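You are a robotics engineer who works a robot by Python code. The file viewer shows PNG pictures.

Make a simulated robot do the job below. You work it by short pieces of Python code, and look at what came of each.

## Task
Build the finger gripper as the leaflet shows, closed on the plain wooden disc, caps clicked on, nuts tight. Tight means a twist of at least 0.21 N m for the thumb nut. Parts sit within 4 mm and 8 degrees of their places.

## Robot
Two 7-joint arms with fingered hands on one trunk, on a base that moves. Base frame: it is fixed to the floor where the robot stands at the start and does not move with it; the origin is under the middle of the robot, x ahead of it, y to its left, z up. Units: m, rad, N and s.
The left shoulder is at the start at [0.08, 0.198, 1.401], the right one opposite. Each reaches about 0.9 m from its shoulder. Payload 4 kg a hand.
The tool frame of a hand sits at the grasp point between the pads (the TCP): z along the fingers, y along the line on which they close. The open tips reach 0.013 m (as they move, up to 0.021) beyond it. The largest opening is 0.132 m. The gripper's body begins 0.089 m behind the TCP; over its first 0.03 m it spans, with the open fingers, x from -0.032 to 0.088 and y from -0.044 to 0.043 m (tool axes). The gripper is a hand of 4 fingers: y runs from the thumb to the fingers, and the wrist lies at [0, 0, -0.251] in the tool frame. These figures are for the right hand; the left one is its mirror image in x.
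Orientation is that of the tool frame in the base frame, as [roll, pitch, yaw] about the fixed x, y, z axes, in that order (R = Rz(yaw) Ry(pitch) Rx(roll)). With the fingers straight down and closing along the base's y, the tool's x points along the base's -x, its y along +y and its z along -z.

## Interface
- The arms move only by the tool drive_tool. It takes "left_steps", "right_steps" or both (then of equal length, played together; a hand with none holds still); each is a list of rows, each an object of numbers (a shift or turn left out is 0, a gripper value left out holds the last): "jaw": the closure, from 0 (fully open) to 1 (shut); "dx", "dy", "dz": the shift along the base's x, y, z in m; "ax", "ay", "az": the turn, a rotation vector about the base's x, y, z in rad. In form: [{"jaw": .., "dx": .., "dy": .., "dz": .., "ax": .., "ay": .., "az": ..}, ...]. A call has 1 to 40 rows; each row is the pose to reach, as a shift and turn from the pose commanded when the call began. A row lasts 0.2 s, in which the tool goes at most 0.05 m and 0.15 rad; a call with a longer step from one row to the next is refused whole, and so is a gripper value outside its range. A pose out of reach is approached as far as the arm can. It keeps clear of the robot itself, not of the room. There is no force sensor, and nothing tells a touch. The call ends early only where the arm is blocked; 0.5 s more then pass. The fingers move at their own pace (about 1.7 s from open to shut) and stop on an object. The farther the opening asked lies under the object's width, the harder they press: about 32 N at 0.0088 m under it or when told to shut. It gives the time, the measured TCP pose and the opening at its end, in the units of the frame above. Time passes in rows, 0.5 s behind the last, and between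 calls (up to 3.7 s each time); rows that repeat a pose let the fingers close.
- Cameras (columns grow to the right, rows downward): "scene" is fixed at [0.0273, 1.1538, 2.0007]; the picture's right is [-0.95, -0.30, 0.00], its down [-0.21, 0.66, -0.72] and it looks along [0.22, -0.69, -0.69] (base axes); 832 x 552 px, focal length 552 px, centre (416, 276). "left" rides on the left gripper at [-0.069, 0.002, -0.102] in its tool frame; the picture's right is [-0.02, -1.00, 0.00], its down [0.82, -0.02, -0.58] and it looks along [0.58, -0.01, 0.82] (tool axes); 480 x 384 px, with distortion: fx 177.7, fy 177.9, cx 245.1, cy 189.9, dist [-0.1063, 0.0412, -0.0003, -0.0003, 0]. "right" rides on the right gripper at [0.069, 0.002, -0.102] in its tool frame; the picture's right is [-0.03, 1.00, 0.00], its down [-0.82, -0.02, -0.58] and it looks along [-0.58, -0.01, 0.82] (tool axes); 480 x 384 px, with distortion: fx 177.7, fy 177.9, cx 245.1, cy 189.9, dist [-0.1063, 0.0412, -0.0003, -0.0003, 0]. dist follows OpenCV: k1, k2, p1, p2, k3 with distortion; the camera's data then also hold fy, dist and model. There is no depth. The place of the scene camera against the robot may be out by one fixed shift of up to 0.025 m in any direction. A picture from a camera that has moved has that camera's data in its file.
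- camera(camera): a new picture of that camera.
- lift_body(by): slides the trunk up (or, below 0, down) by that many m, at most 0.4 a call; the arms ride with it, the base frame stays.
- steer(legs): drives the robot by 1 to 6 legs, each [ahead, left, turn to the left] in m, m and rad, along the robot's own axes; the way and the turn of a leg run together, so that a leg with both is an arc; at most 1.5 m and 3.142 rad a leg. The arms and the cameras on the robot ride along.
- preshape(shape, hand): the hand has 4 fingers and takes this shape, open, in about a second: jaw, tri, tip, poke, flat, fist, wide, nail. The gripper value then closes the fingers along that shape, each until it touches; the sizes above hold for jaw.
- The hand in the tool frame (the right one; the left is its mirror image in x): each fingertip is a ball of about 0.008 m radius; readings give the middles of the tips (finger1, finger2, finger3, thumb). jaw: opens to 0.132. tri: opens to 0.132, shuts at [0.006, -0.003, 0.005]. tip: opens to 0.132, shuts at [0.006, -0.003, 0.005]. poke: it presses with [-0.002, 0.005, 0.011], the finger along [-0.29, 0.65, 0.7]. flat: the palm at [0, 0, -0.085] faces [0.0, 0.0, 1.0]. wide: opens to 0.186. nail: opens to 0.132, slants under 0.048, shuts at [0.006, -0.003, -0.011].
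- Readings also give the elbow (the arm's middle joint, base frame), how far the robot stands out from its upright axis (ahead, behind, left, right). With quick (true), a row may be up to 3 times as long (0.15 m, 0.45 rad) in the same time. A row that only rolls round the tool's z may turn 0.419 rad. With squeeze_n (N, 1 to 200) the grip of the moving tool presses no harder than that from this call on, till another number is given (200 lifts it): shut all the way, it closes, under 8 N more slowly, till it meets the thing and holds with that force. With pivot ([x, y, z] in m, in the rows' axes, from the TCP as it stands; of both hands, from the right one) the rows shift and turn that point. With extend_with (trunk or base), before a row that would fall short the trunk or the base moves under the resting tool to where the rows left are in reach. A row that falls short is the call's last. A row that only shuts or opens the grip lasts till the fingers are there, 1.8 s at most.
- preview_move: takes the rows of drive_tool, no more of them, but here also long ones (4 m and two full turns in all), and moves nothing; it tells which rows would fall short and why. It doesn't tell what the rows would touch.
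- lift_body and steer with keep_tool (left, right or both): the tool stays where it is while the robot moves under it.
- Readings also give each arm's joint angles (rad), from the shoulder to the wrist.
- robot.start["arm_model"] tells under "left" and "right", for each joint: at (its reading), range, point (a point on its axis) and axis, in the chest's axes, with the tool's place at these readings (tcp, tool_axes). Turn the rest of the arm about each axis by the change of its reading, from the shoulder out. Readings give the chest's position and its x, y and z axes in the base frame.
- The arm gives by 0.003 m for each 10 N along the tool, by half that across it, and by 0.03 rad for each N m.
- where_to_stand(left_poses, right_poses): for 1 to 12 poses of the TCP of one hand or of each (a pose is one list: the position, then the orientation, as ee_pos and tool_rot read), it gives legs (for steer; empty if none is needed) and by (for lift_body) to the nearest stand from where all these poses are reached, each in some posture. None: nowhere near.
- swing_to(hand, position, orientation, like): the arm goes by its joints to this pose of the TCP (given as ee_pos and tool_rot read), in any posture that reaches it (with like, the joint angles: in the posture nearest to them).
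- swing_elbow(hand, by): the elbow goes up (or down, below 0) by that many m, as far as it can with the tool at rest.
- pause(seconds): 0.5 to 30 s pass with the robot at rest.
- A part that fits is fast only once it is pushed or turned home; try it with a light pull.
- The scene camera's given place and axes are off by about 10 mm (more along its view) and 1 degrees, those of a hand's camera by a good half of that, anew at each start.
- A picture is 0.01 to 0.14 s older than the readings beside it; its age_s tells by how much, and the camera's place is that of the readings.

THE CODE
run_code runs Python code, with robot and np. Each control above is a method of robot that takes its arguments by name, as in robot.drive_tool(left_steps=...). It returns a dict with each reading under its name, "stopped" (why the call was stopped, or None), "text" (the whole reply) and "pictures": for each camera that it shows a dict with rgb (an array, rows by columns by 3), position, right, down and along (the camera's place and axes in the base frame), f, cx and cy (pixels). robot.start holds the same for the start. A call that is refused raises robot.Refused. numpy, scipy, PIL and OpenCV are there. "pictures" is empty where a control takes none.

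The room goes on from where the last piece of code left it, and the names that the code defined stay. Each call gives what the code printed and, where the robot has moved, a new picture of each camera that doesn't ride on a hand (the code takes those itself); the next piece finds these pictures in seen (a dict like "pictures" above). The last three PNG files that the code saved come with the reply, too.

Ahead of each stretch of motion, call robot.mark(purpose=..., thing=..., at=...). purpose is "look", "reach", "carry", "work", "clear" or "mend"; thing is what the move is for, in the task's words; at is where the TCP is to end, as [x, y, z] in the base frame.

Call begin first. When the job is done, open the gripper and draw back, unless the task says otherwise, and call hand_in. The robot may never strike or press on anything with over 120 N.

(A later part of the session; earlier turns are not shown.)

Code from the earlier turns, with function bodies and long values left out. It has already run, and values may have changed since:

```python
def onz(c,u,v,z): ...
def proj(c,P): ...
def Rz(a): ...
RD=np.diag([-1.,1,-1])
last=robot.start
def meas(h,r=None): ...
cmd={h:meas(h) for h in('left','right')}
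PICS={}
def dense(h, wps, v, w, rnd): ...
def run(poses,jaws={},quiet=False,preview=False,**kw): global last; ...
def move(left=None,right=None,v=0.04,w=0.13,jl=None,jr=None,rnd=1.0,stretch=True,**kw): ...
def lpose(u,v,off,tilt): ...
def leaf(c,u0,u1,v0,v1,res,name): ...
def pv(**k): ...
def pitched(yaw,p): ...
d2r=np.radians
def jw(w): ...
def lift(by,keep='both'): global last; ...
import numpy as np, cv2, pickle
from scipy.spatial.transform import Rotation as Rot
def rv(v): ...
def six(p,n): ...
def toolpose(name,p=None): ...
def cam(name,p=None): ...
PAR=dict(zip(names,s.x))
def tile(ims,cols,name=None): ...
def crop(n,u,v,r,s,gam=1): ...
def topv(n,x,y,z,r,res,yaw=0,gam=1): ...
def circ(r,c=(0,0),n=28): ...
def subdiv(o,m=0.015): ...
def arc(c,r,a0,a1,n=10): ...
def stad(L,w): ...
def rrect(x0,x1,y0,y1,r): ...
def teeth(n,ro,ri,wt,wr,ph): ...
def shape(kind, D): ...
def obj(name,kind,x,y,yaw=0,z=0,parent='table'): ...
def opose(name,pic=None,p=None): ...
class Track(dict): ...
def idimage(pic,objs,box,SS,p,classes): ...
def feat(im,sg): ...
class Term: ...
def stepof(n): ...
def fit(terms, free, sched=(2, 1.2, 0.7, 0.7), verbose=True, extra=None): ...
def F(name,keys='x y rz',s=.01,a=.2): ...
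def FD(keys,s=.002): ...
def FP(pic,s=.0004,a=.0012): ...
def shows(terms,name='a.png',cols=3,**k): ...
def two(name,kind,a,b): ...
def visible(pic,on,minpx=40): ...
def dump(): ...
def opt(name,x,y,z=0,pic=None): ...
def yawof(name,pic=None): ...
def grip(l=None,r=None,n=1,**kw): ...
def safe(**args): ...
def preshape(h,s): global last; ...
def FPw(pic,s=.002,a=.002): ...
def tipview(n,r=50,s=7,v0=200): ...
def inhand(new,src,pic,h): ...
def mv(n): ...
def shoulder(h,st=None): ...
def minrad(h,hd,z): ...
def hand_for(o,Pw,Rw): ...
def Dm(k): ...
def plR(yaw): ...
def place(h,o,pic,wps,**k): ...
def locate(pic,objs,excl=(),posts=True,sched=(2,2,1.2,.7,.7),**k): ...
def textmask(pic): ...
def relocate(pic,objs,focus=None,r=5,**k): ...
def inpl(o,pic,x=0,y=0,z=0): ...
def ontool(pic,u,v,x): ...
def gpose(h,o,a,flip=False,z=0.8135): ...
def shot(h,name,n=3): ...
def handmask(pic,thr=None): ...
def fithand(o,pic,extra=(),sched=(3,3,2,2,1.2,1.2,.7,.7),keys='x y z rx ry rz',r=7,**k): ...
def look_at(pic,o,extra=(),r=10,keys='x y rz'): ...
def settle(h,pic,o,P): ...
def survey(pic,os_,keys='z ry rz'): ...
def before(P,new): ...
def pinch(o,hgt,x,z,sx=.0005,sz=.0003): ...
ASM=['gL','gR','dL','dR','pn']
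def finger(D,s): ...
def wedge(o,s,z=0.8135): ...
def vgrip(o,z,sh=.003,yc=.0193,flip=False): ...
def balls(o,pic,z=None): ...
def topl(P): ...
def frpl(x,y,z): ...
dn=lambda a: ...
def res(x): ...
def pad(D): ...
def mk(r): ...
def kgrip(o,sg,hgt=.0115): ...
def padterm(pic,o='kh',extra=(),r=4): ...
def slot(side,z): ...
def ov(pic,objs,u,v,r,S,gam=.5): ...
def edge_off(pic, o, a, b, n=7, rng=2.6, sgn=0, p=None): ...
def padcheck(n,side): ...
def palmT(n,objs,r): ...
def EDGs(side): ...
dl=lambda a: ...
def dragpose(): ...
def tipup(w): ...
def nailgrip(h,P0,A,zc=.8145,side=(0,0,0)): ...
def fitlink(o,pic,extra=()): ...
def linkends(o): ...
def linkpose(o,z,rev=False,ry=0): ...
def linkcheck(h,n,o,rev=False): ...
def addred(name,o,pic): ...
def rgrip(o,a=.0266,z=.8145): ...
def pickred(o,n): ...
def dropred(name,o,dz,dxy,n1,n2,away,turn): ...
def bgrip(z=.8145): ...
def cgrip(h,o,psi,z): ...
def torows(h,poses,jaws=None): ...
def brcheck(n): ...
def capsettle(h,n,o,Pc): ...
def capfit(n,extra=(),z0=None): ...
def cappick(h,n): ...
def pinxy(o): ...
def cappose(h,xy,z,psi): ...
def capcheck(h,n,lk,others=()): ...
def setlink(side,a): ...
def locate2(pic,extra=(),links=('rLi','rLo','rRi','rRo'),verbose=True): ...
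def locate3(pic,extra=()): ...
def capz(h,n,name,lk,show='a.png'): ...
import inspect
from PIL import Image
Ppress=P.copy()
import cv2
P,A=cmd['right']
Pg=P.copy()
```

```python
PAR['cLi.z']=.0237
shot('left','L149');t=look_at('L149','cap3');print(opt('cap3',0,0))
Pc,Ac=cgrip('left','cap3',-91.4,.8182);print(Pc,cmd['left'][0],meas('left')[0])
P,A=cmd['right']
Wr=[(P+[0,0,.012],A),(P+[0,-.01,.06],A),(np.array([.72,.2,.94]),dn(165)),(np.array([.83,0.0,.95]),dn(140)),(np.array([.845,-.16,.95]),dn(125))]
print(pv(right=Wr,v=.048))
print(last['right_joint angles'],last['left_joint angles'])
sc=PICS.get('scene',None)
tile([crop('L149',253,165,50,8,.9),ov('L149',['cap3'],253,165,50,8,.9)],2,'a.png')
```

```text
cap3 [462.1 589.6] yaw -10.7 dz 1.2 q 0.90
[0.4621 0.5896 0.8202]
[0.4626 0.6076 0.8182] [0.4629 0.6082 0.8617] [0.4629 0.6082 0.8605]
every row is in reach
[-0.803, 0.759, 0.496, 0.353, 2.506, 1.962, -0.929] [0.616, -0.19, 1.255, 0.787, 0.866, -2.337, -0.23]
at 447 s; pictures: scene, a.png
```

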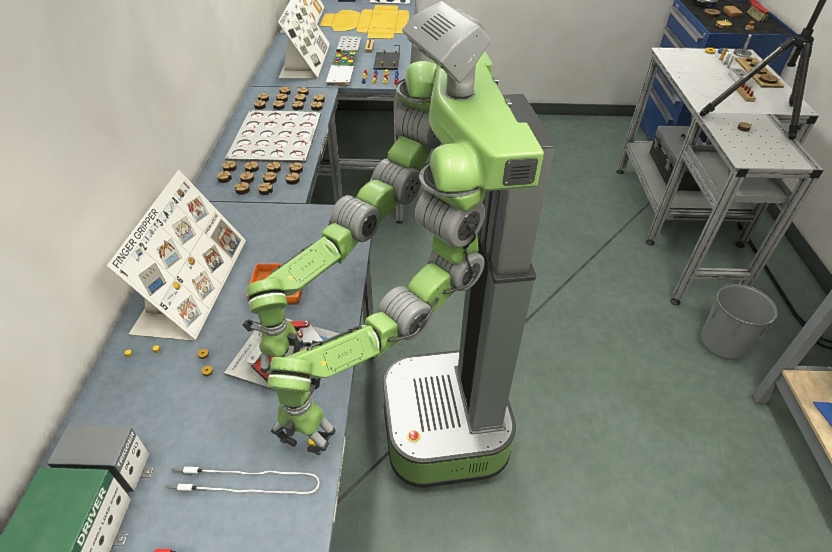

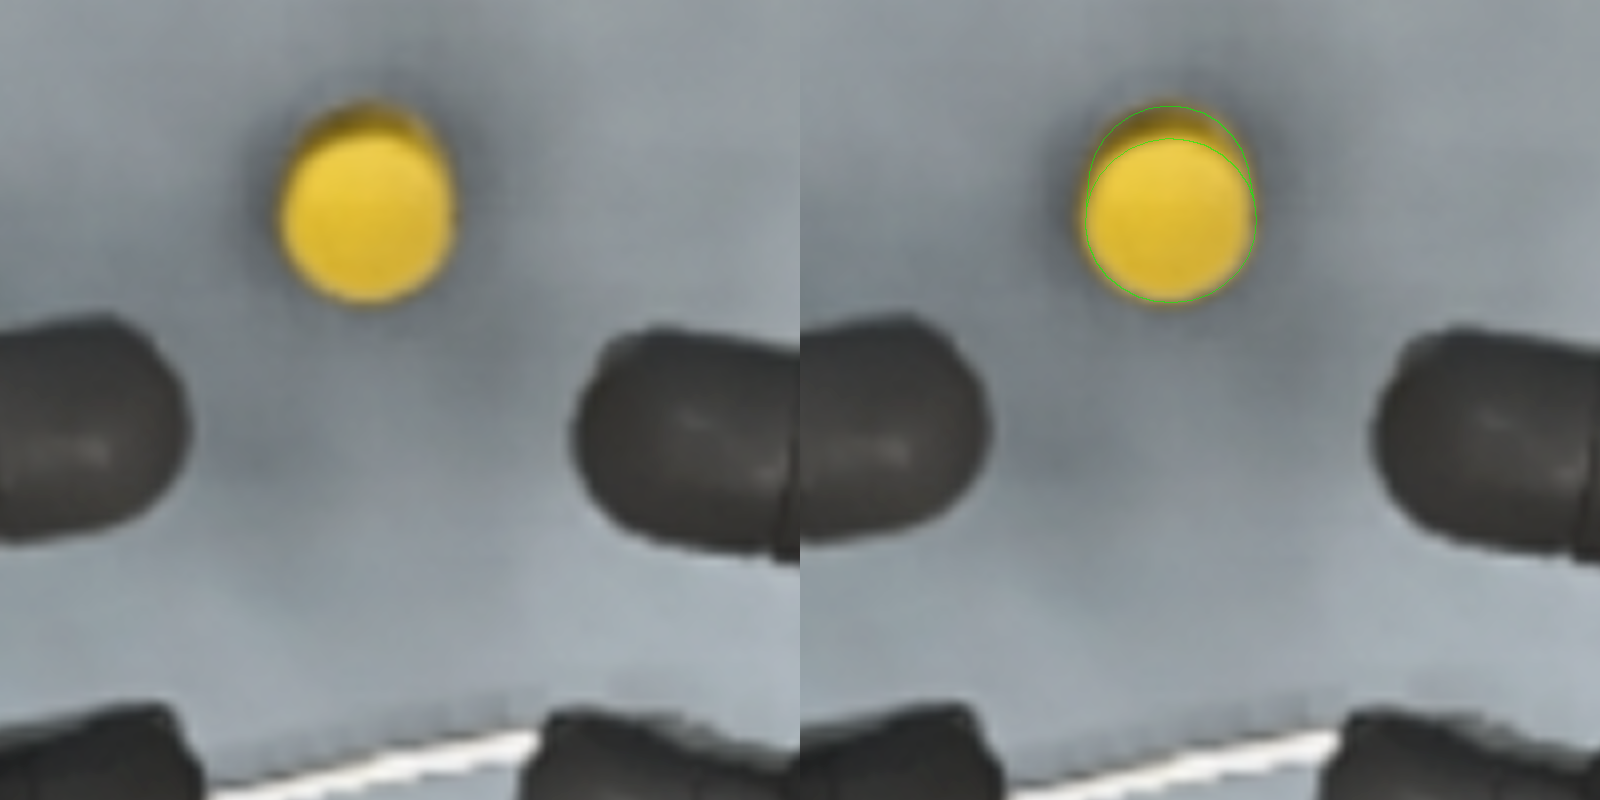

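```python
robot.mark(purpose='clear',thing='cap',at=[.845,-.16,.95])
grip(r=jw(.025),n=1,quiet=True)
robot.mark(purpose='reach',thing='cap',at=list(Pc))
safe(right=Wr,left=[(Pc+[0,0,.012],Ac),(Pc,Ac)],v=.048)
e,t=capsettle('left','L150','cap3',Pc)
tile([crop('L150',253,185,50,8,.8),t.show(S=10)],2,'a.png')
```

```text
t 452.4 stopped None base [0.2663, 0.0089, 0.456] chest z 1.2745
  left [0.4631 0.6086 0.8164] rot [3.138, -0.001, 1.548] w 0.0274 err mm [ 0.5  1.  -1.8] deg [ 0.05 -0.21  0.09] q [0.62, -0.175, 1.171, 0.764, 0.771, -2.189, -0.328]
  right [ 0.8447 -0.1619  0.9524] rot [3.139, 0.001, -0.957] w 0.0241 err mm [-0.3 -1.9  2.4] deg [-0.04  0.15  0.17] q [0.527, -0.284, 1.663, 0.602, 2.063, 2.618, -1.763]
tcp-aim [ 0.5  0.7 -1.1] in hand [18.7 -0.5  3.1] [0.4631 0.6086 0.8164] [[-0.0183, 0.0212, -0.0112], [0.0182, 0.0201, -0.0108], [0.0176, -0.0207, -0.0109], [-0.018, -0.0223, -0.0115]]
at 452 s; pictures: scene, a.png
```

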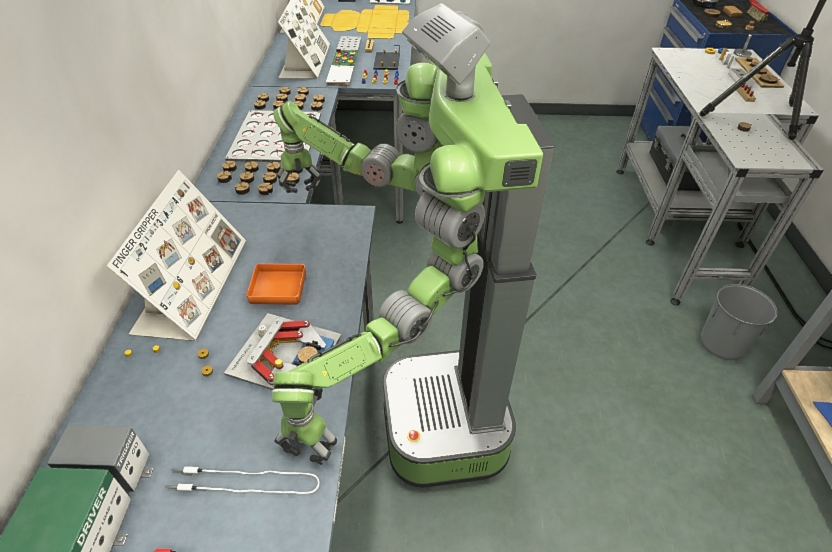

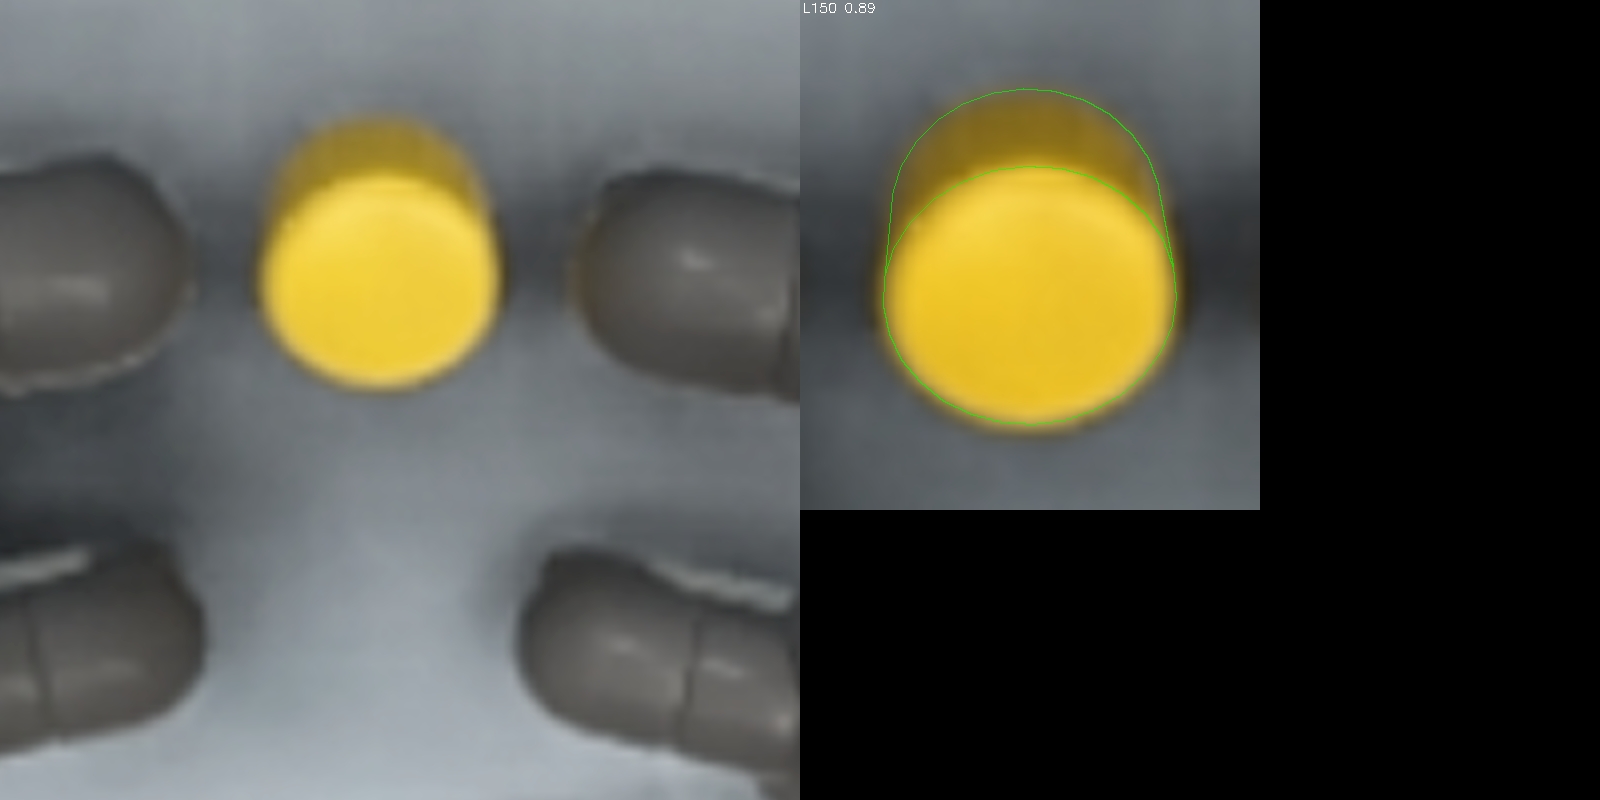

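```python
t=cappick('left','L151')
print(pinxy('rLo'))
P1,A1=cappose('left',pinxy('rLo'),54,-91.4);print(P1)
P,A=cmd['left'];W=[(P+[0.01,-.01,.04],A),(np.r_[(P[:2]+P1[:2])/2,.89],A1),(P1,A1)]
print(pv(left=W,v=.04))
```

```text
0.0063 [[-0.0179, 0.0139, -0.0102], [0.0182, 0.0057, -0.0105], [0.0178, -0.0056, -0.0102], [-0.0188, -0.0156, -0.0113]]
ch L151 [18.68 -0.29  3.05] [0.6 0.9] q 0.89
[-69.1207  93.868 ]
[0.6279 0.4924 0.8819]
every row is in reach
at 455 s; pictures: scene, a.png
```

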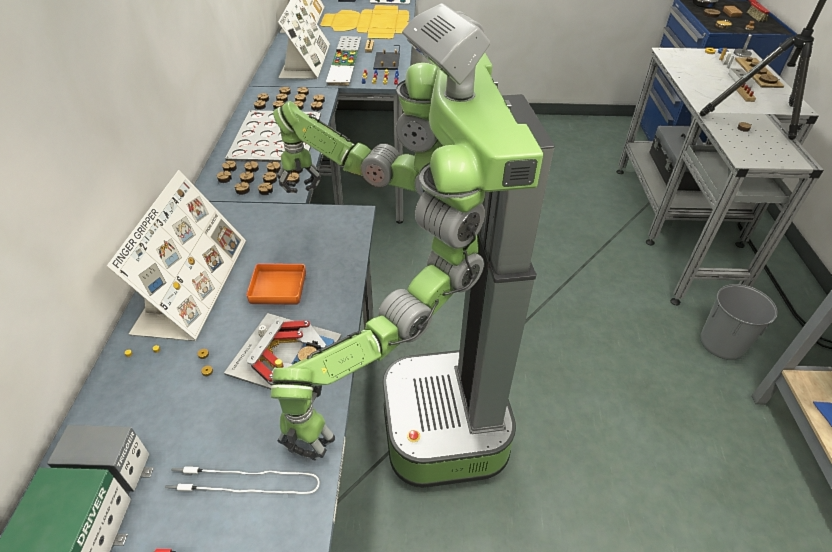

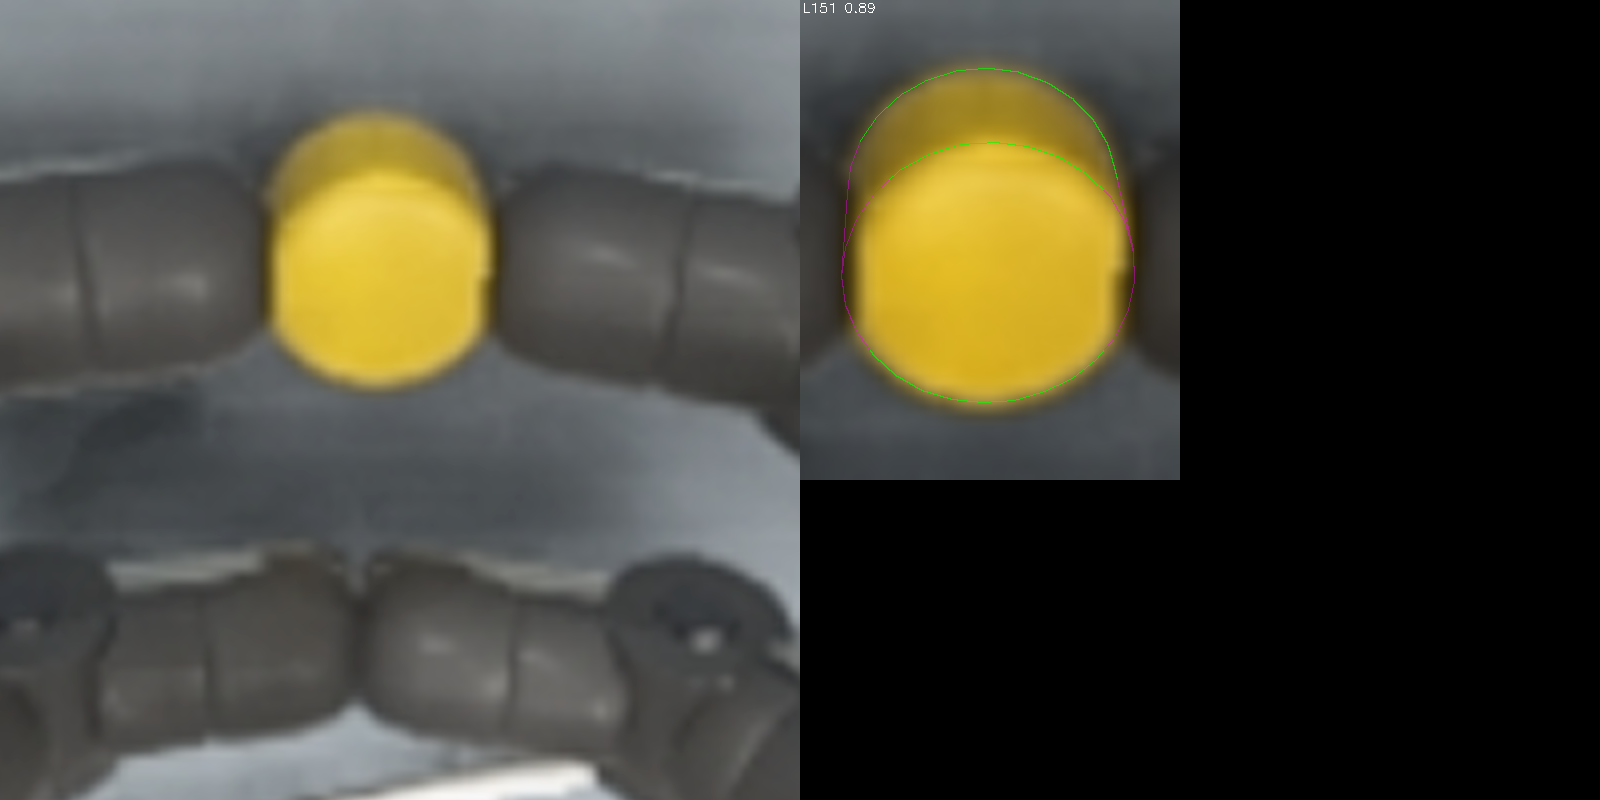

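```python
robot.mark(purpose='carry',thing='cap',at=list(cappose('left',pinxy('rLo'),27,-91.4)[0]))
safe(left=W,v=.04)
n='L152';shot('left',n);PAR[n+'.z']=-.001;locate3(n,['ch']);locate2(n,['ch']);t=capfit(n,['pl']+ASM)
print('cap',inpl('ch',n)[0],'link end',np.round(pinxy('rLo'),2),'err',np.round((toolpose(n)[0]-cmd['left'][0])*1e3,1))
tile([crop(n,253,130,100,4,.9),ov(n,['pl']+ASM+['ch'],253,130,100,4,.9)],2,'a.png')
```

```text
t 457.0 stopped None base [0.2663, 0.0089, 0.456] chest z 1.2745
  left [0.6298 0.493  0.8801] rot [-3.135, 0.004, 1.547] w 0.0002 err mm [ 1.9  0.6 -1.8] deg [-0.22  0.38  0.04] q [0.169, -0.08, 1.365, 0.531, 0.838, -2.293, 0.188]
  right [ 0.8446 -0.1622  0.9525] rot [3.139, 0.001, -0.957] w 0.0241 err mm [-0.4 -2.2  2.5] deg [-0.04  0.15  0.17] q [0.527, -0.286, 1.665, 0.602, 2.063, 2.618, -1.765]
L152 corr [ 0.1 -0.7  0.3  1.8  4.6  0.3] [0.6, 0.71, 0.65, 0.71] {'rLi': 157.34, 'rLo': 156.39}
ch L152 [17.32 -1.51  2.61] [-0.7  3.3] q 0.60
cap [-68.23  95.18  52.18] link end [-68.94  94.28] err [ 2.1 -0.1 -1.4]
at 457 s; pictures: scene, a.png
```

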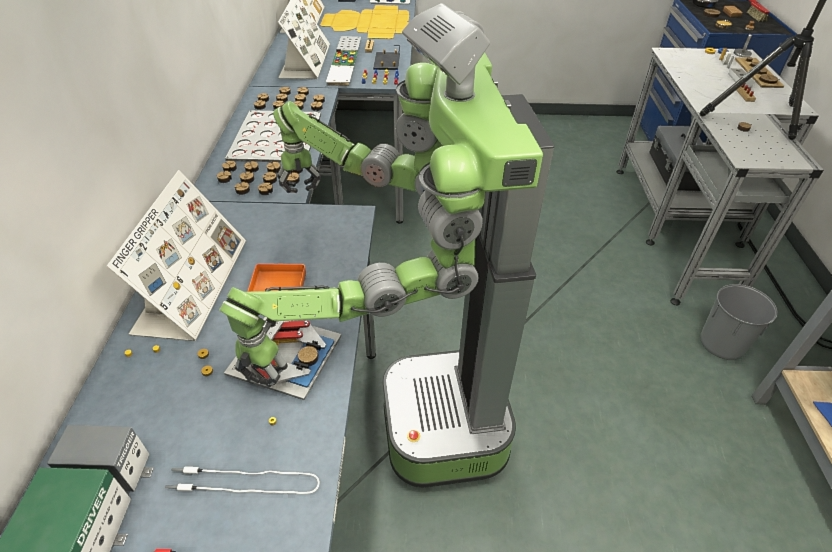

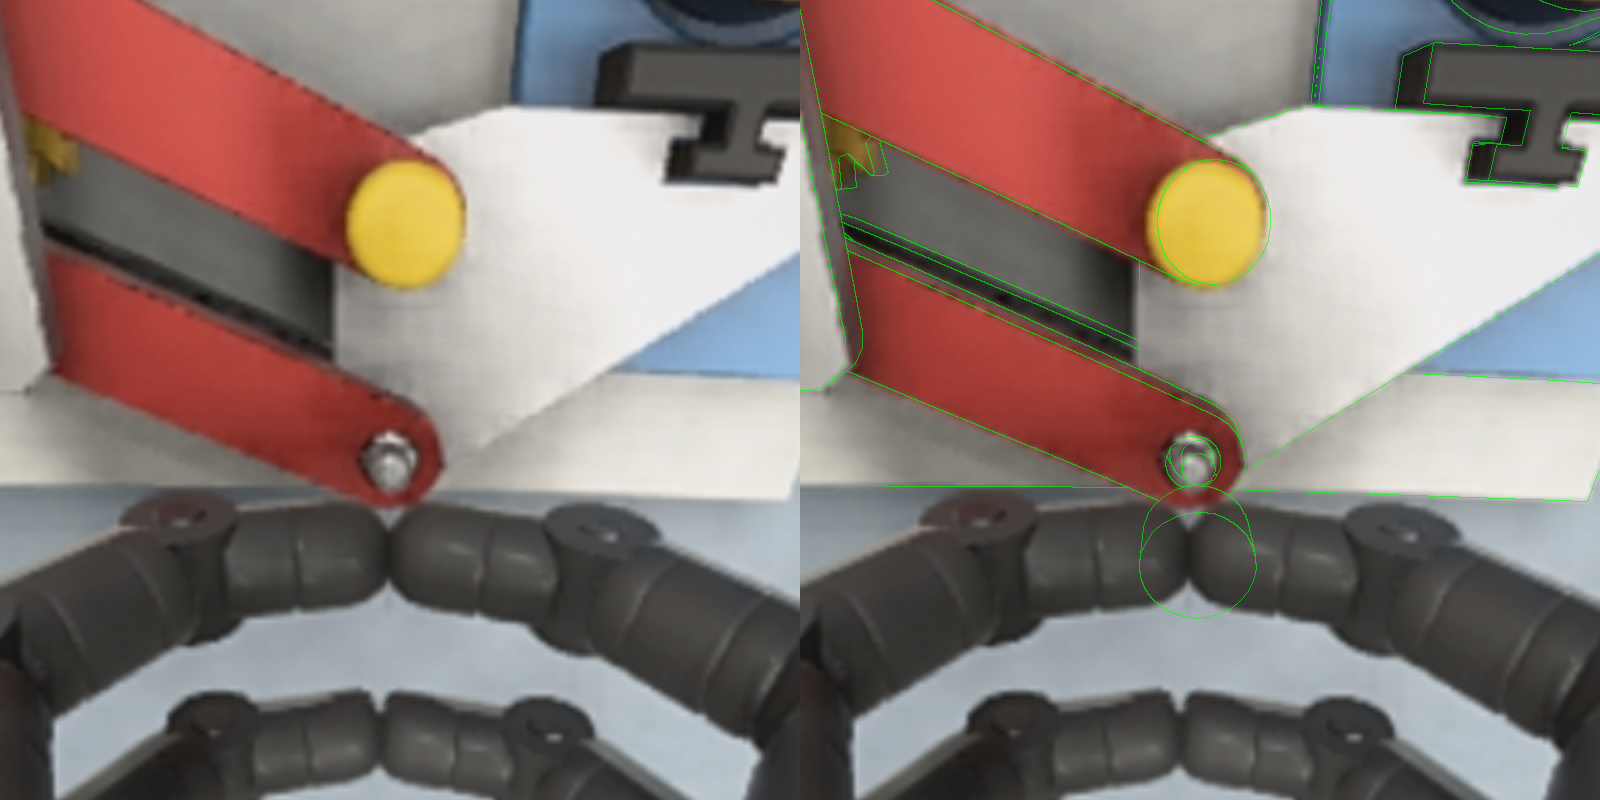

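```python
shot('scene','S153',6)
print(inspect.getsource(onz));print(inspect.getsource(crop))
print(onz('S153',272,420,.826))
tile([crop('S153',272,420,14,28,.9),crop('S153',140,350,25,16,.9)],2,'a.png')
Image.fromarray(np.clip(PICS['L152']['rgb'],0,255).astype('uint8')).resize((1440,1152),Image.LANCZOS).save('b.png')
```

```text
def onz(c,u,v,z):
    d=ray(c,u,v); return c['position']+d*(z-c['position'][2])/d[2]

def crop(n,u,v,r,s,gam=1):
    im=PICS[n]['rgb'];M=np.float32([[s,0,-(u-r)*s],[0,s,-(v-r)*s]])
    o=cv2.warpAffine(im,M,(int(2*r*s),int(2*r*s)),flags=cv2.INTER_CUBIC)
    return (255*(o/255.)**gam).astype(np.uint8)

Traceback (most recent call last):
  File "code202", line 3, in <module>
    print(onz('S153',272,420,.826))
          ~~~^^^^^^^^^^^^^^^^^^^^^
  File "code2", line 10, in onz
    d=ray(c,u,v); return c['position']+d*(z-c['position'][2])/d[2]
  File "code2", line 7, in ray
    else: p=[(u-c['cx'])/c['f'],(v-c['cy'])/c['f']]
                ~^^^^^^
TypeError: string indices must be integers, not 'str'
at 457 s; pictures: none, as the robot has not moved
```

```python
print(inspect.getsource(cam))
print(onz(cam('S153'),272,420,.826))
tile([crop('S153',272,420,14,28,.9),crop('S153',140,350,25,16,.9)],2,'a.png')
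Image.fromarray(np.clip(PICS['L152']['rgb'],0,255).astype('uint8')).resize((1440,1152),Image.LANCZOS).save('b.png')
```

```text
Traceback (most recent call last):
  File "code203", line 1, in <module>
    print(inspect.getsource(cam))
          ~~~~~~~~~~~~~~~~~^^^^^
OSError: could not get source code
at 457 s; pictures: none, as the robot has not moved
```

```python
print(onz(cam('S153'),272,420,.826))
tile([crop('S153',272,420,14,28,.9),crop('S153',140,350,25,16,.9)],2,'a.png')
Image.fromarray(np.clip(PICS['L152']['rgb'],0,255).astype('uint8')).resize((1440,1152),Image.LANCZOS).save('b.png')
```

```text
[0.5788 0.5693 0.826 ]
at 457 s; pictures: a.png, b.png
```

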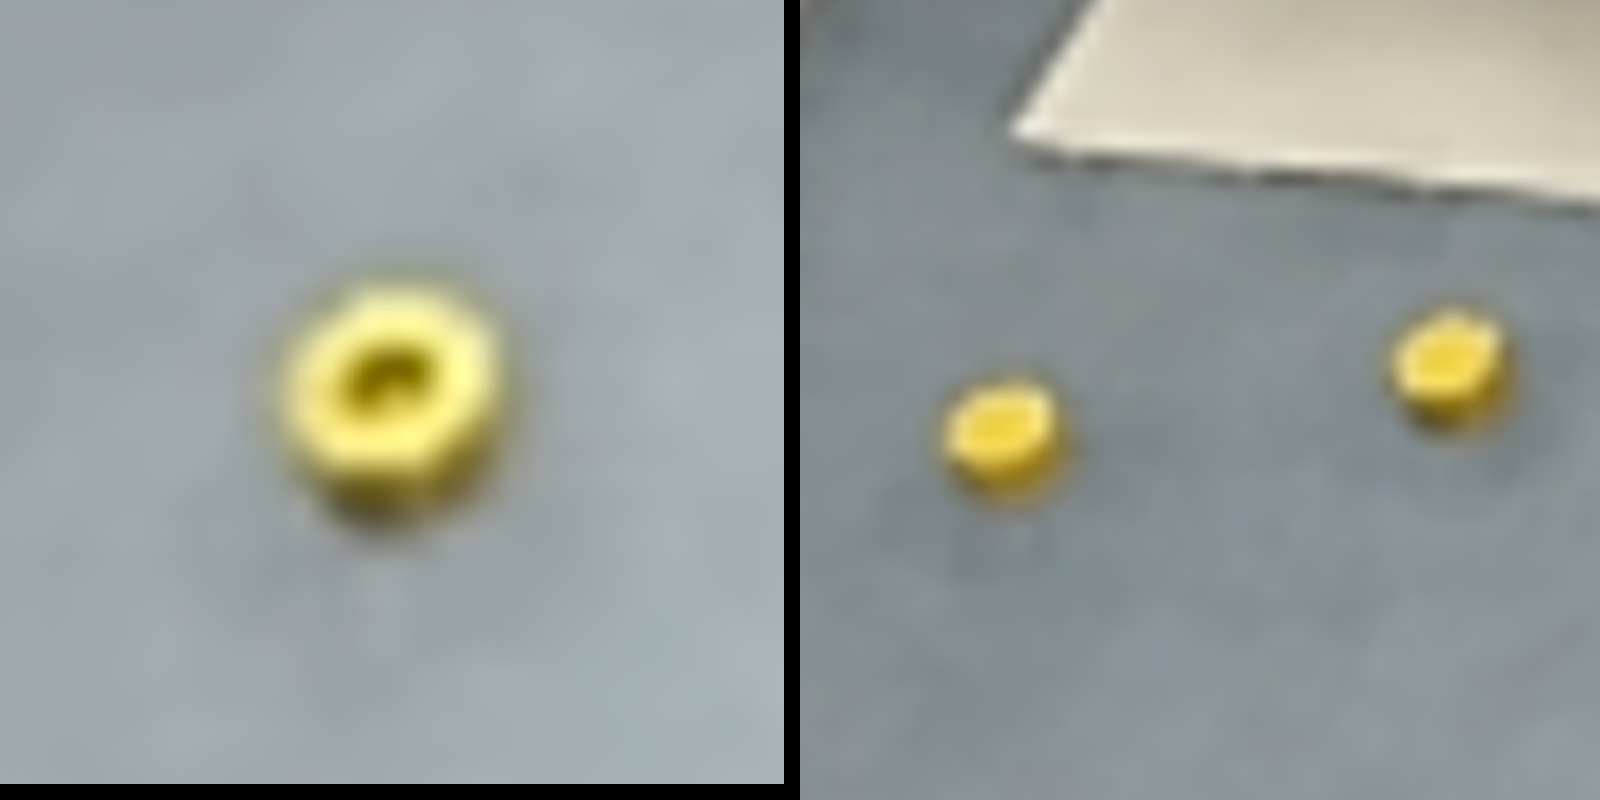

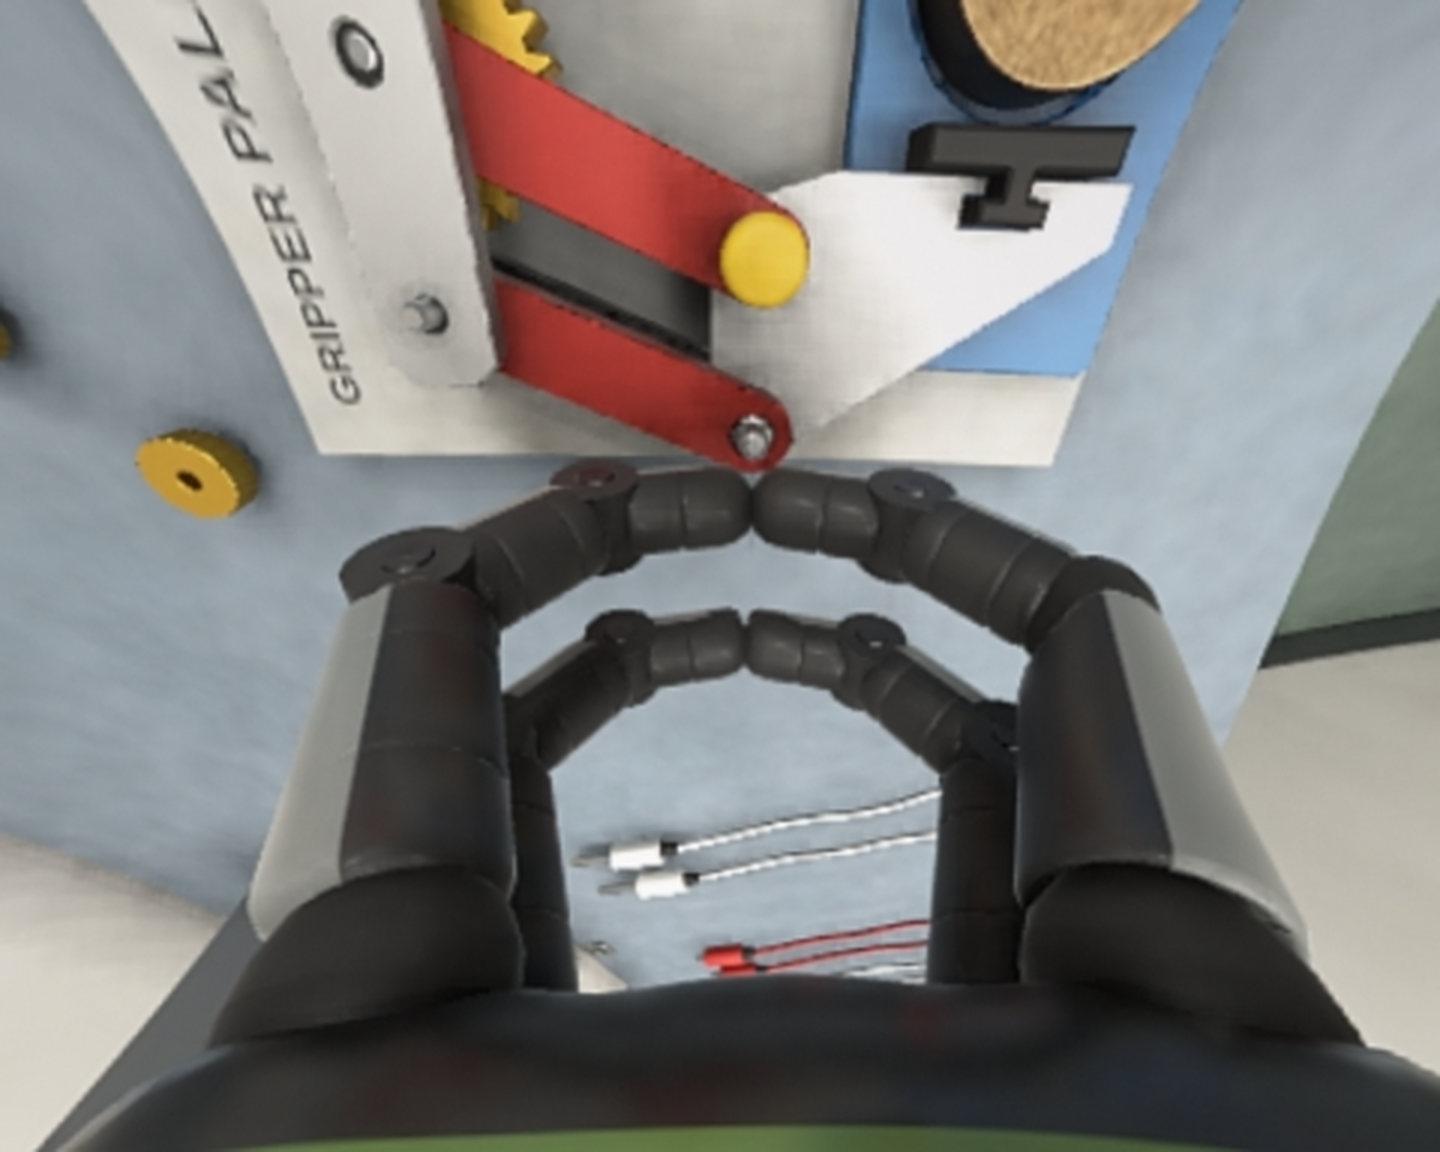

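```python
print([k for k in PICS if k[1:].isdigit() and int(k[1:])>=136])
tile([crop(n,253,175,30,12,.7) for n in ['R139','R140','R141','R142','L150','L151']],2,'a.png')
print(CAL if 'CAL' in globals() else [k for k in PAR if k.startswith(('left','right'))])
```

```text
['R136', 'R137', 'R138', 'R139', 'R140', 'R141', 'R142', 'R143', 'R144', 'R145', 'R146', 'R147', 'R148', 'L149', 'L150', 'L151', 'L152', 'S153']
['left.x', 'left.y', 'left.z', 'left.rx', 'left.ry', 'left.rz', 'right.x', 'right.y', 'right.z', 'right.rx', 'right.ry', 'right.rz']
at 457 s; pictures: none, as the robot has not moved
```

```python
tile([crop(n,253,175,28,11,.7) for n in ['R140','R141','R142','L151']],2,'c.png')
print([round(PAR[k]*1e3,2) for k in PAR if k.startswith(('left','right'))])
```

```text
[1.17, 1.58, 0.9, 1.11, -0.52, 1.88, -0.99, -4.15, 9.4, 6.42, -1.08, 0.31]
at 457 s; pictures: c.png
```

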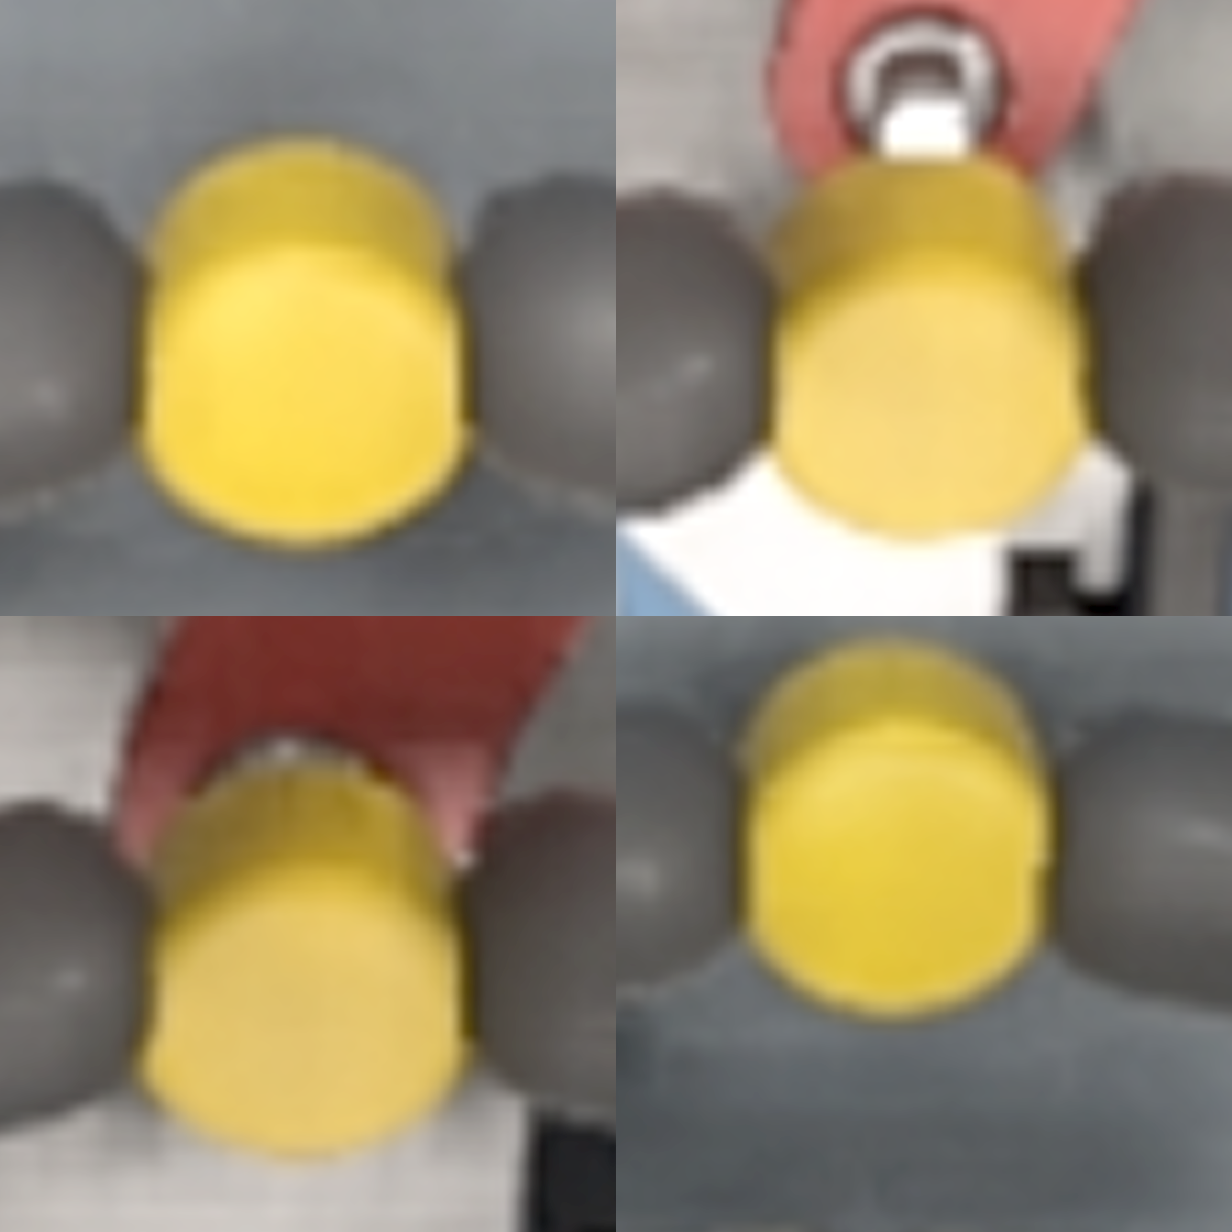

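```python
def tipov(n,u,v,r,S,rad=.0075,tips=None):
    o=crop(n,u,v,r,S,.6).copy();P,A=toolpose(n);c=cam(n)
    for tp in (PICS[n]['tips'] if tips is None else tips):
        C=P+A@np.array(tp);d=C-c['position'];d/=np.linalg.norm(d);a=np.cross(d,[1,0,.3]);a/=np.linalg.norm(a);b=np.cross(d,a)
        pts=np.array([proj(c,C+rad*(a*np.cos(t)+b*np.sin(t))) for t in np.linspace(0,6.3,40)]).reshape(-1,2)
        cv2.polylines(o,[((pts-[u-r,v-r])*S).astype(np.int32)],True,(0,255,0),1)
    return o
tile([tipov(n,253,190,45,9) for n in ['R139','R140','L150','L151']],2,'a.png')
```

```text
at 457 s; pictures: a.png
```

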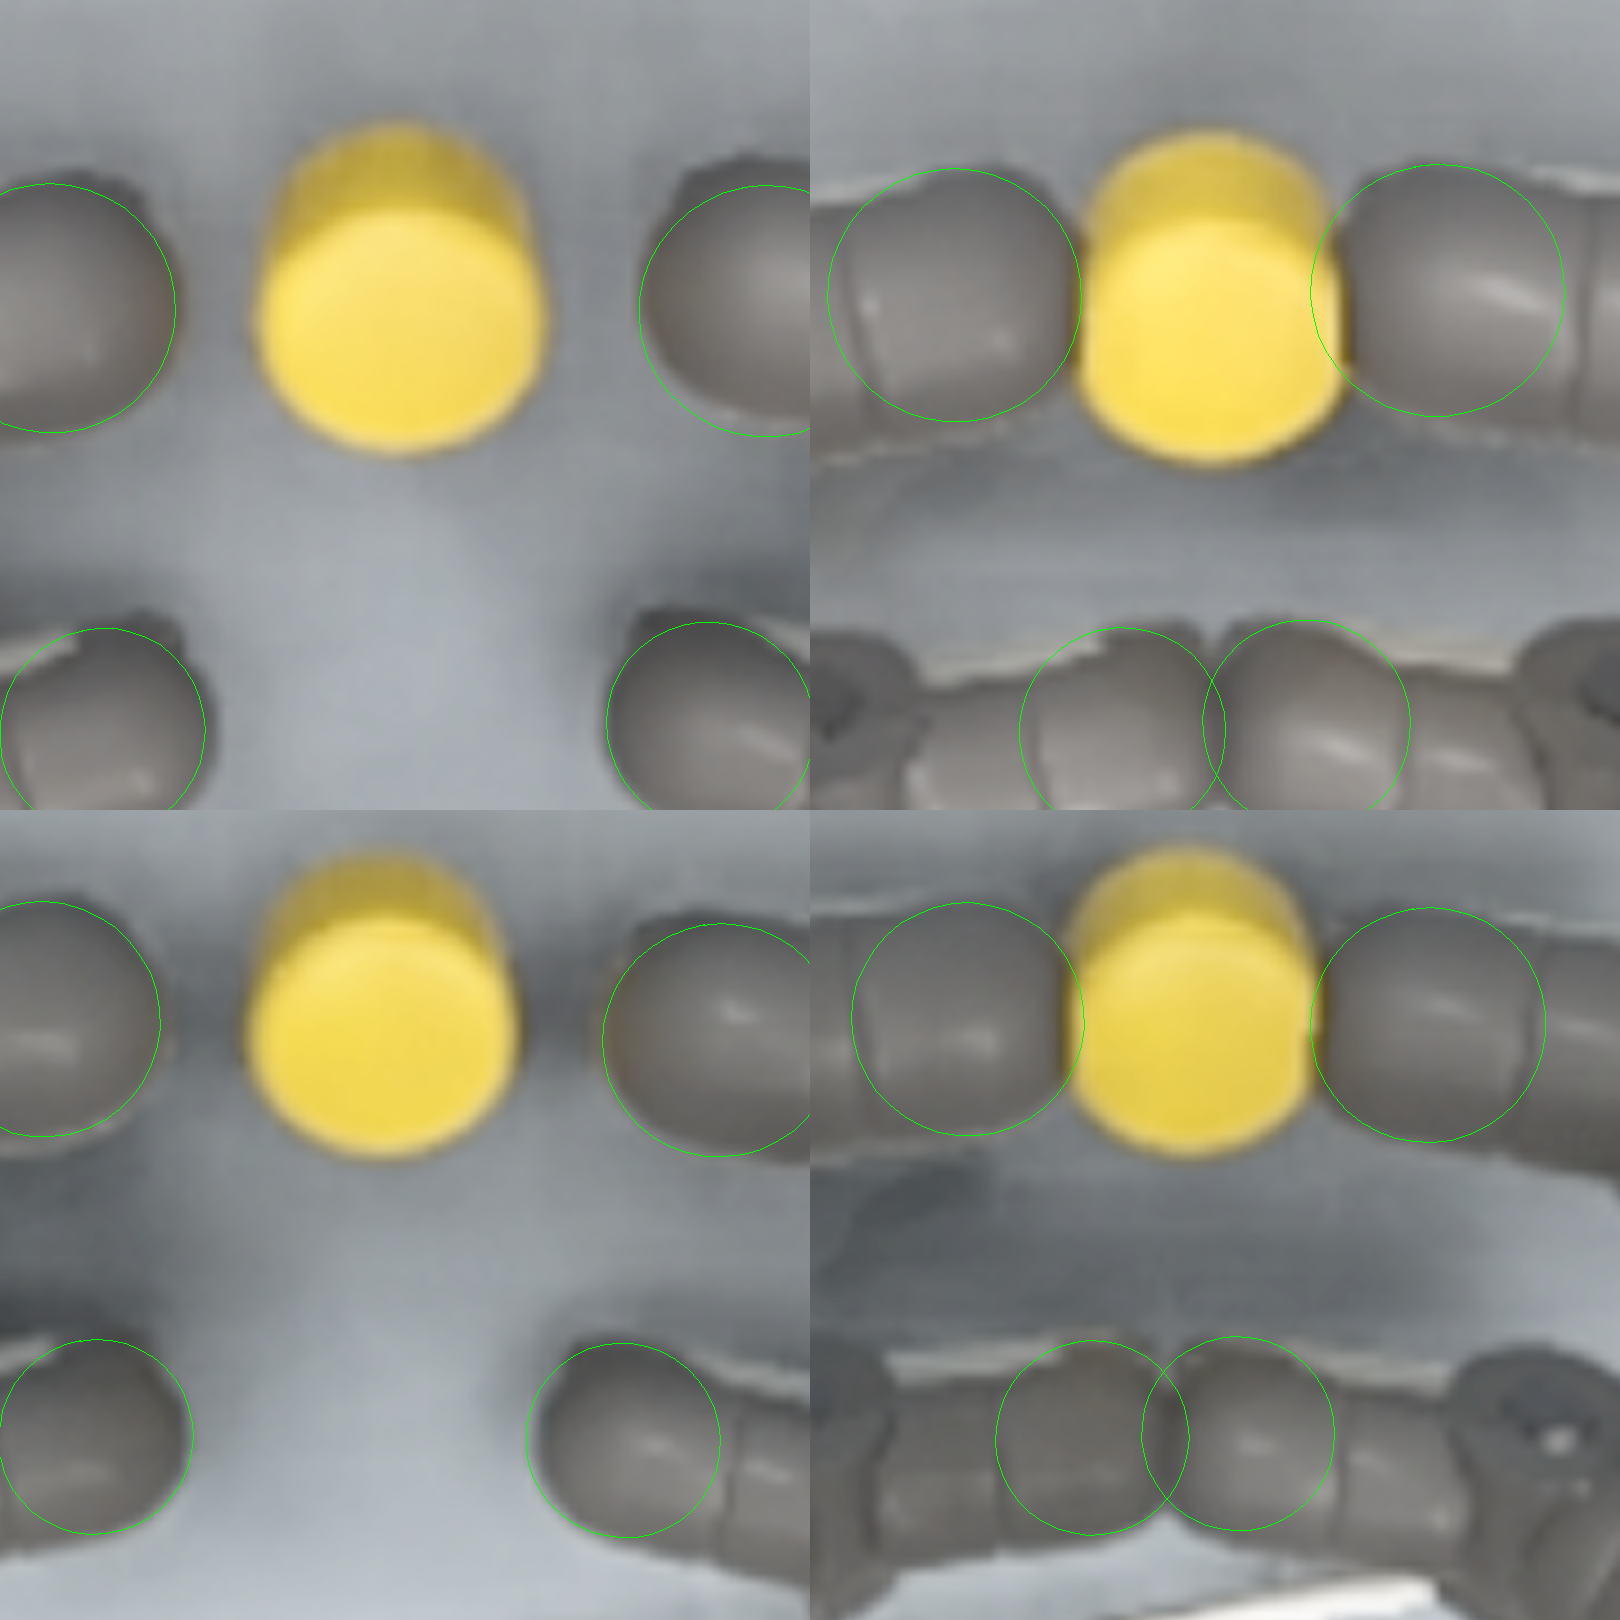

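```python
def Ry(a): return Rot.from_euler('y',a).as_matrix()
def fpose(C,psi,th,pair=.018):
    A=Rz(d2r(psi))@Ry(-d2r(th))@RD;return np.array(C)-A@np.array([pair,0,-.011]),A
C0=np.array([.5788,.5693,.828])
for psi in (-60,-45,-30,-15,0,15):
    W=[fpose(C0+[0,0,.05],psi,0),fpose(C0,psi,0)]+[fpose(C0+[0,0,.003],psi,th) for th in(15,30,45,60,70,75)]
    r=robot.preview_move(left_steps=torows('left',W));print(psi,' | '.join(l for l in r['text'].split('\n') if 'fingertips' not in l)[:400])
print(onz(cam('S153'),343,430,.82),last['left_elbow'],shoulder('left'))
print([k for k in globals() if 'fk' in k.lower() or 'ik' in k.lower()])
```

```text
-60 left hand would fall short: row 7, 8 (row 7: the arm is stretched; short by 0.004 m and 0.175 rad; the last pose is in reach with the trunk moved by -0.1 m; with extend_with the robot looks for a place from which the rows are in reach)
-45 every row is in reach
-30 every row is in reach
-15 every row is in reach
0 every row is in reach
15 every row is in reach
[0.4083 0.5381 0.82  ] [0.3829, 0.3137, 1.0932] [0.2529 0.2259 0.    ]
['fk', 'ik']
at 457 s; pictures: scene
```

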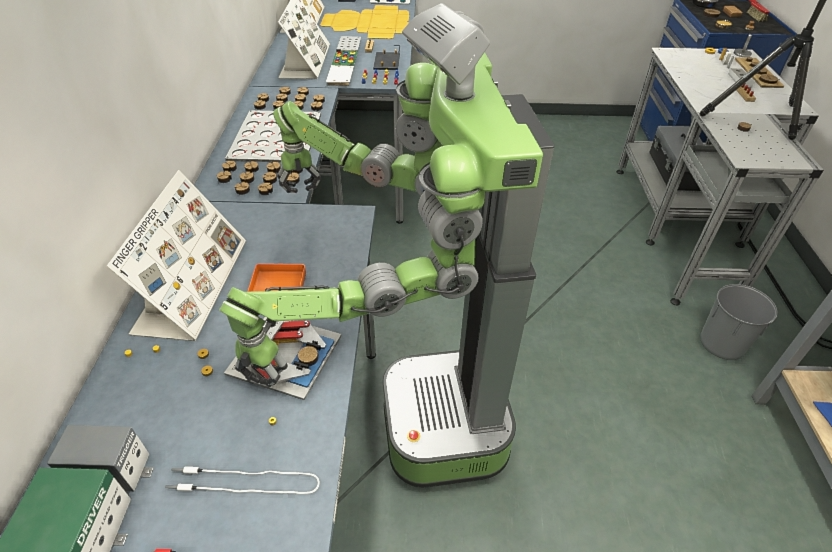

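```python
psi=-15
Ph,Ah=fpose(C0+[0,0,.035],psi,0)
robot.mark(purpose='mend',thing='cap',at=list(fpose(C0,psi,0)[0]))
P,A=cmd['left']
safe(left=[(np.r_[(P[:2]+Ph[:2])/2,.88],dl(-53)),(Ph,Ah)],jl=jw(.027),v=.035,w=.14)
n='L154';shot('left',n);PAR[n+'.z']=.0;locate3(n);locate2(n)
PAR['cap3.x'],PAR['cap3.y']=C0[:2]
print('err',toolpose(n)[0]-cmd['left'][0])
tile([crop(n,253,170,100,4,.9),ov(n,['pl','cap3']+ASM,253,170,100,4,.9)],2,'a.png')
```

```text
t 459.8 stopped None base [0.2663, 0.0089, 0.456] chest z 1.2745
  left [0.5967 0.5644 0.8507] rot [-3.139, 0.002, 2.879] w 0.0255 err mm [ 0.5 -0.2 -1.3] deg [-0.17 -0.07 -0.05] q [0.33, 0.035, 1.353, 0.279, 0.691, -2.047, 1.213]
  right [ 0.8448 -0.1621  0.9525] rot [3.139, 0.001, -0.957] w 0.0241 err mm [-0.2 -2.1  2.5] deg [-0.04  0.15  0.17] q [0.527, -0.286, 1.665, 0.602, 2.063, 2.618, -1.765]
L154 corr [ 0.6  0.7 -1.9 -2.6  2.2  3.5] [0.72, 0.87, 0.71] {'rLi': 157.41, 'rLo': 157.12}
err [ 0.0012  0.0004 -0.0032]
at 460 s; pictures: scene, a.png
```

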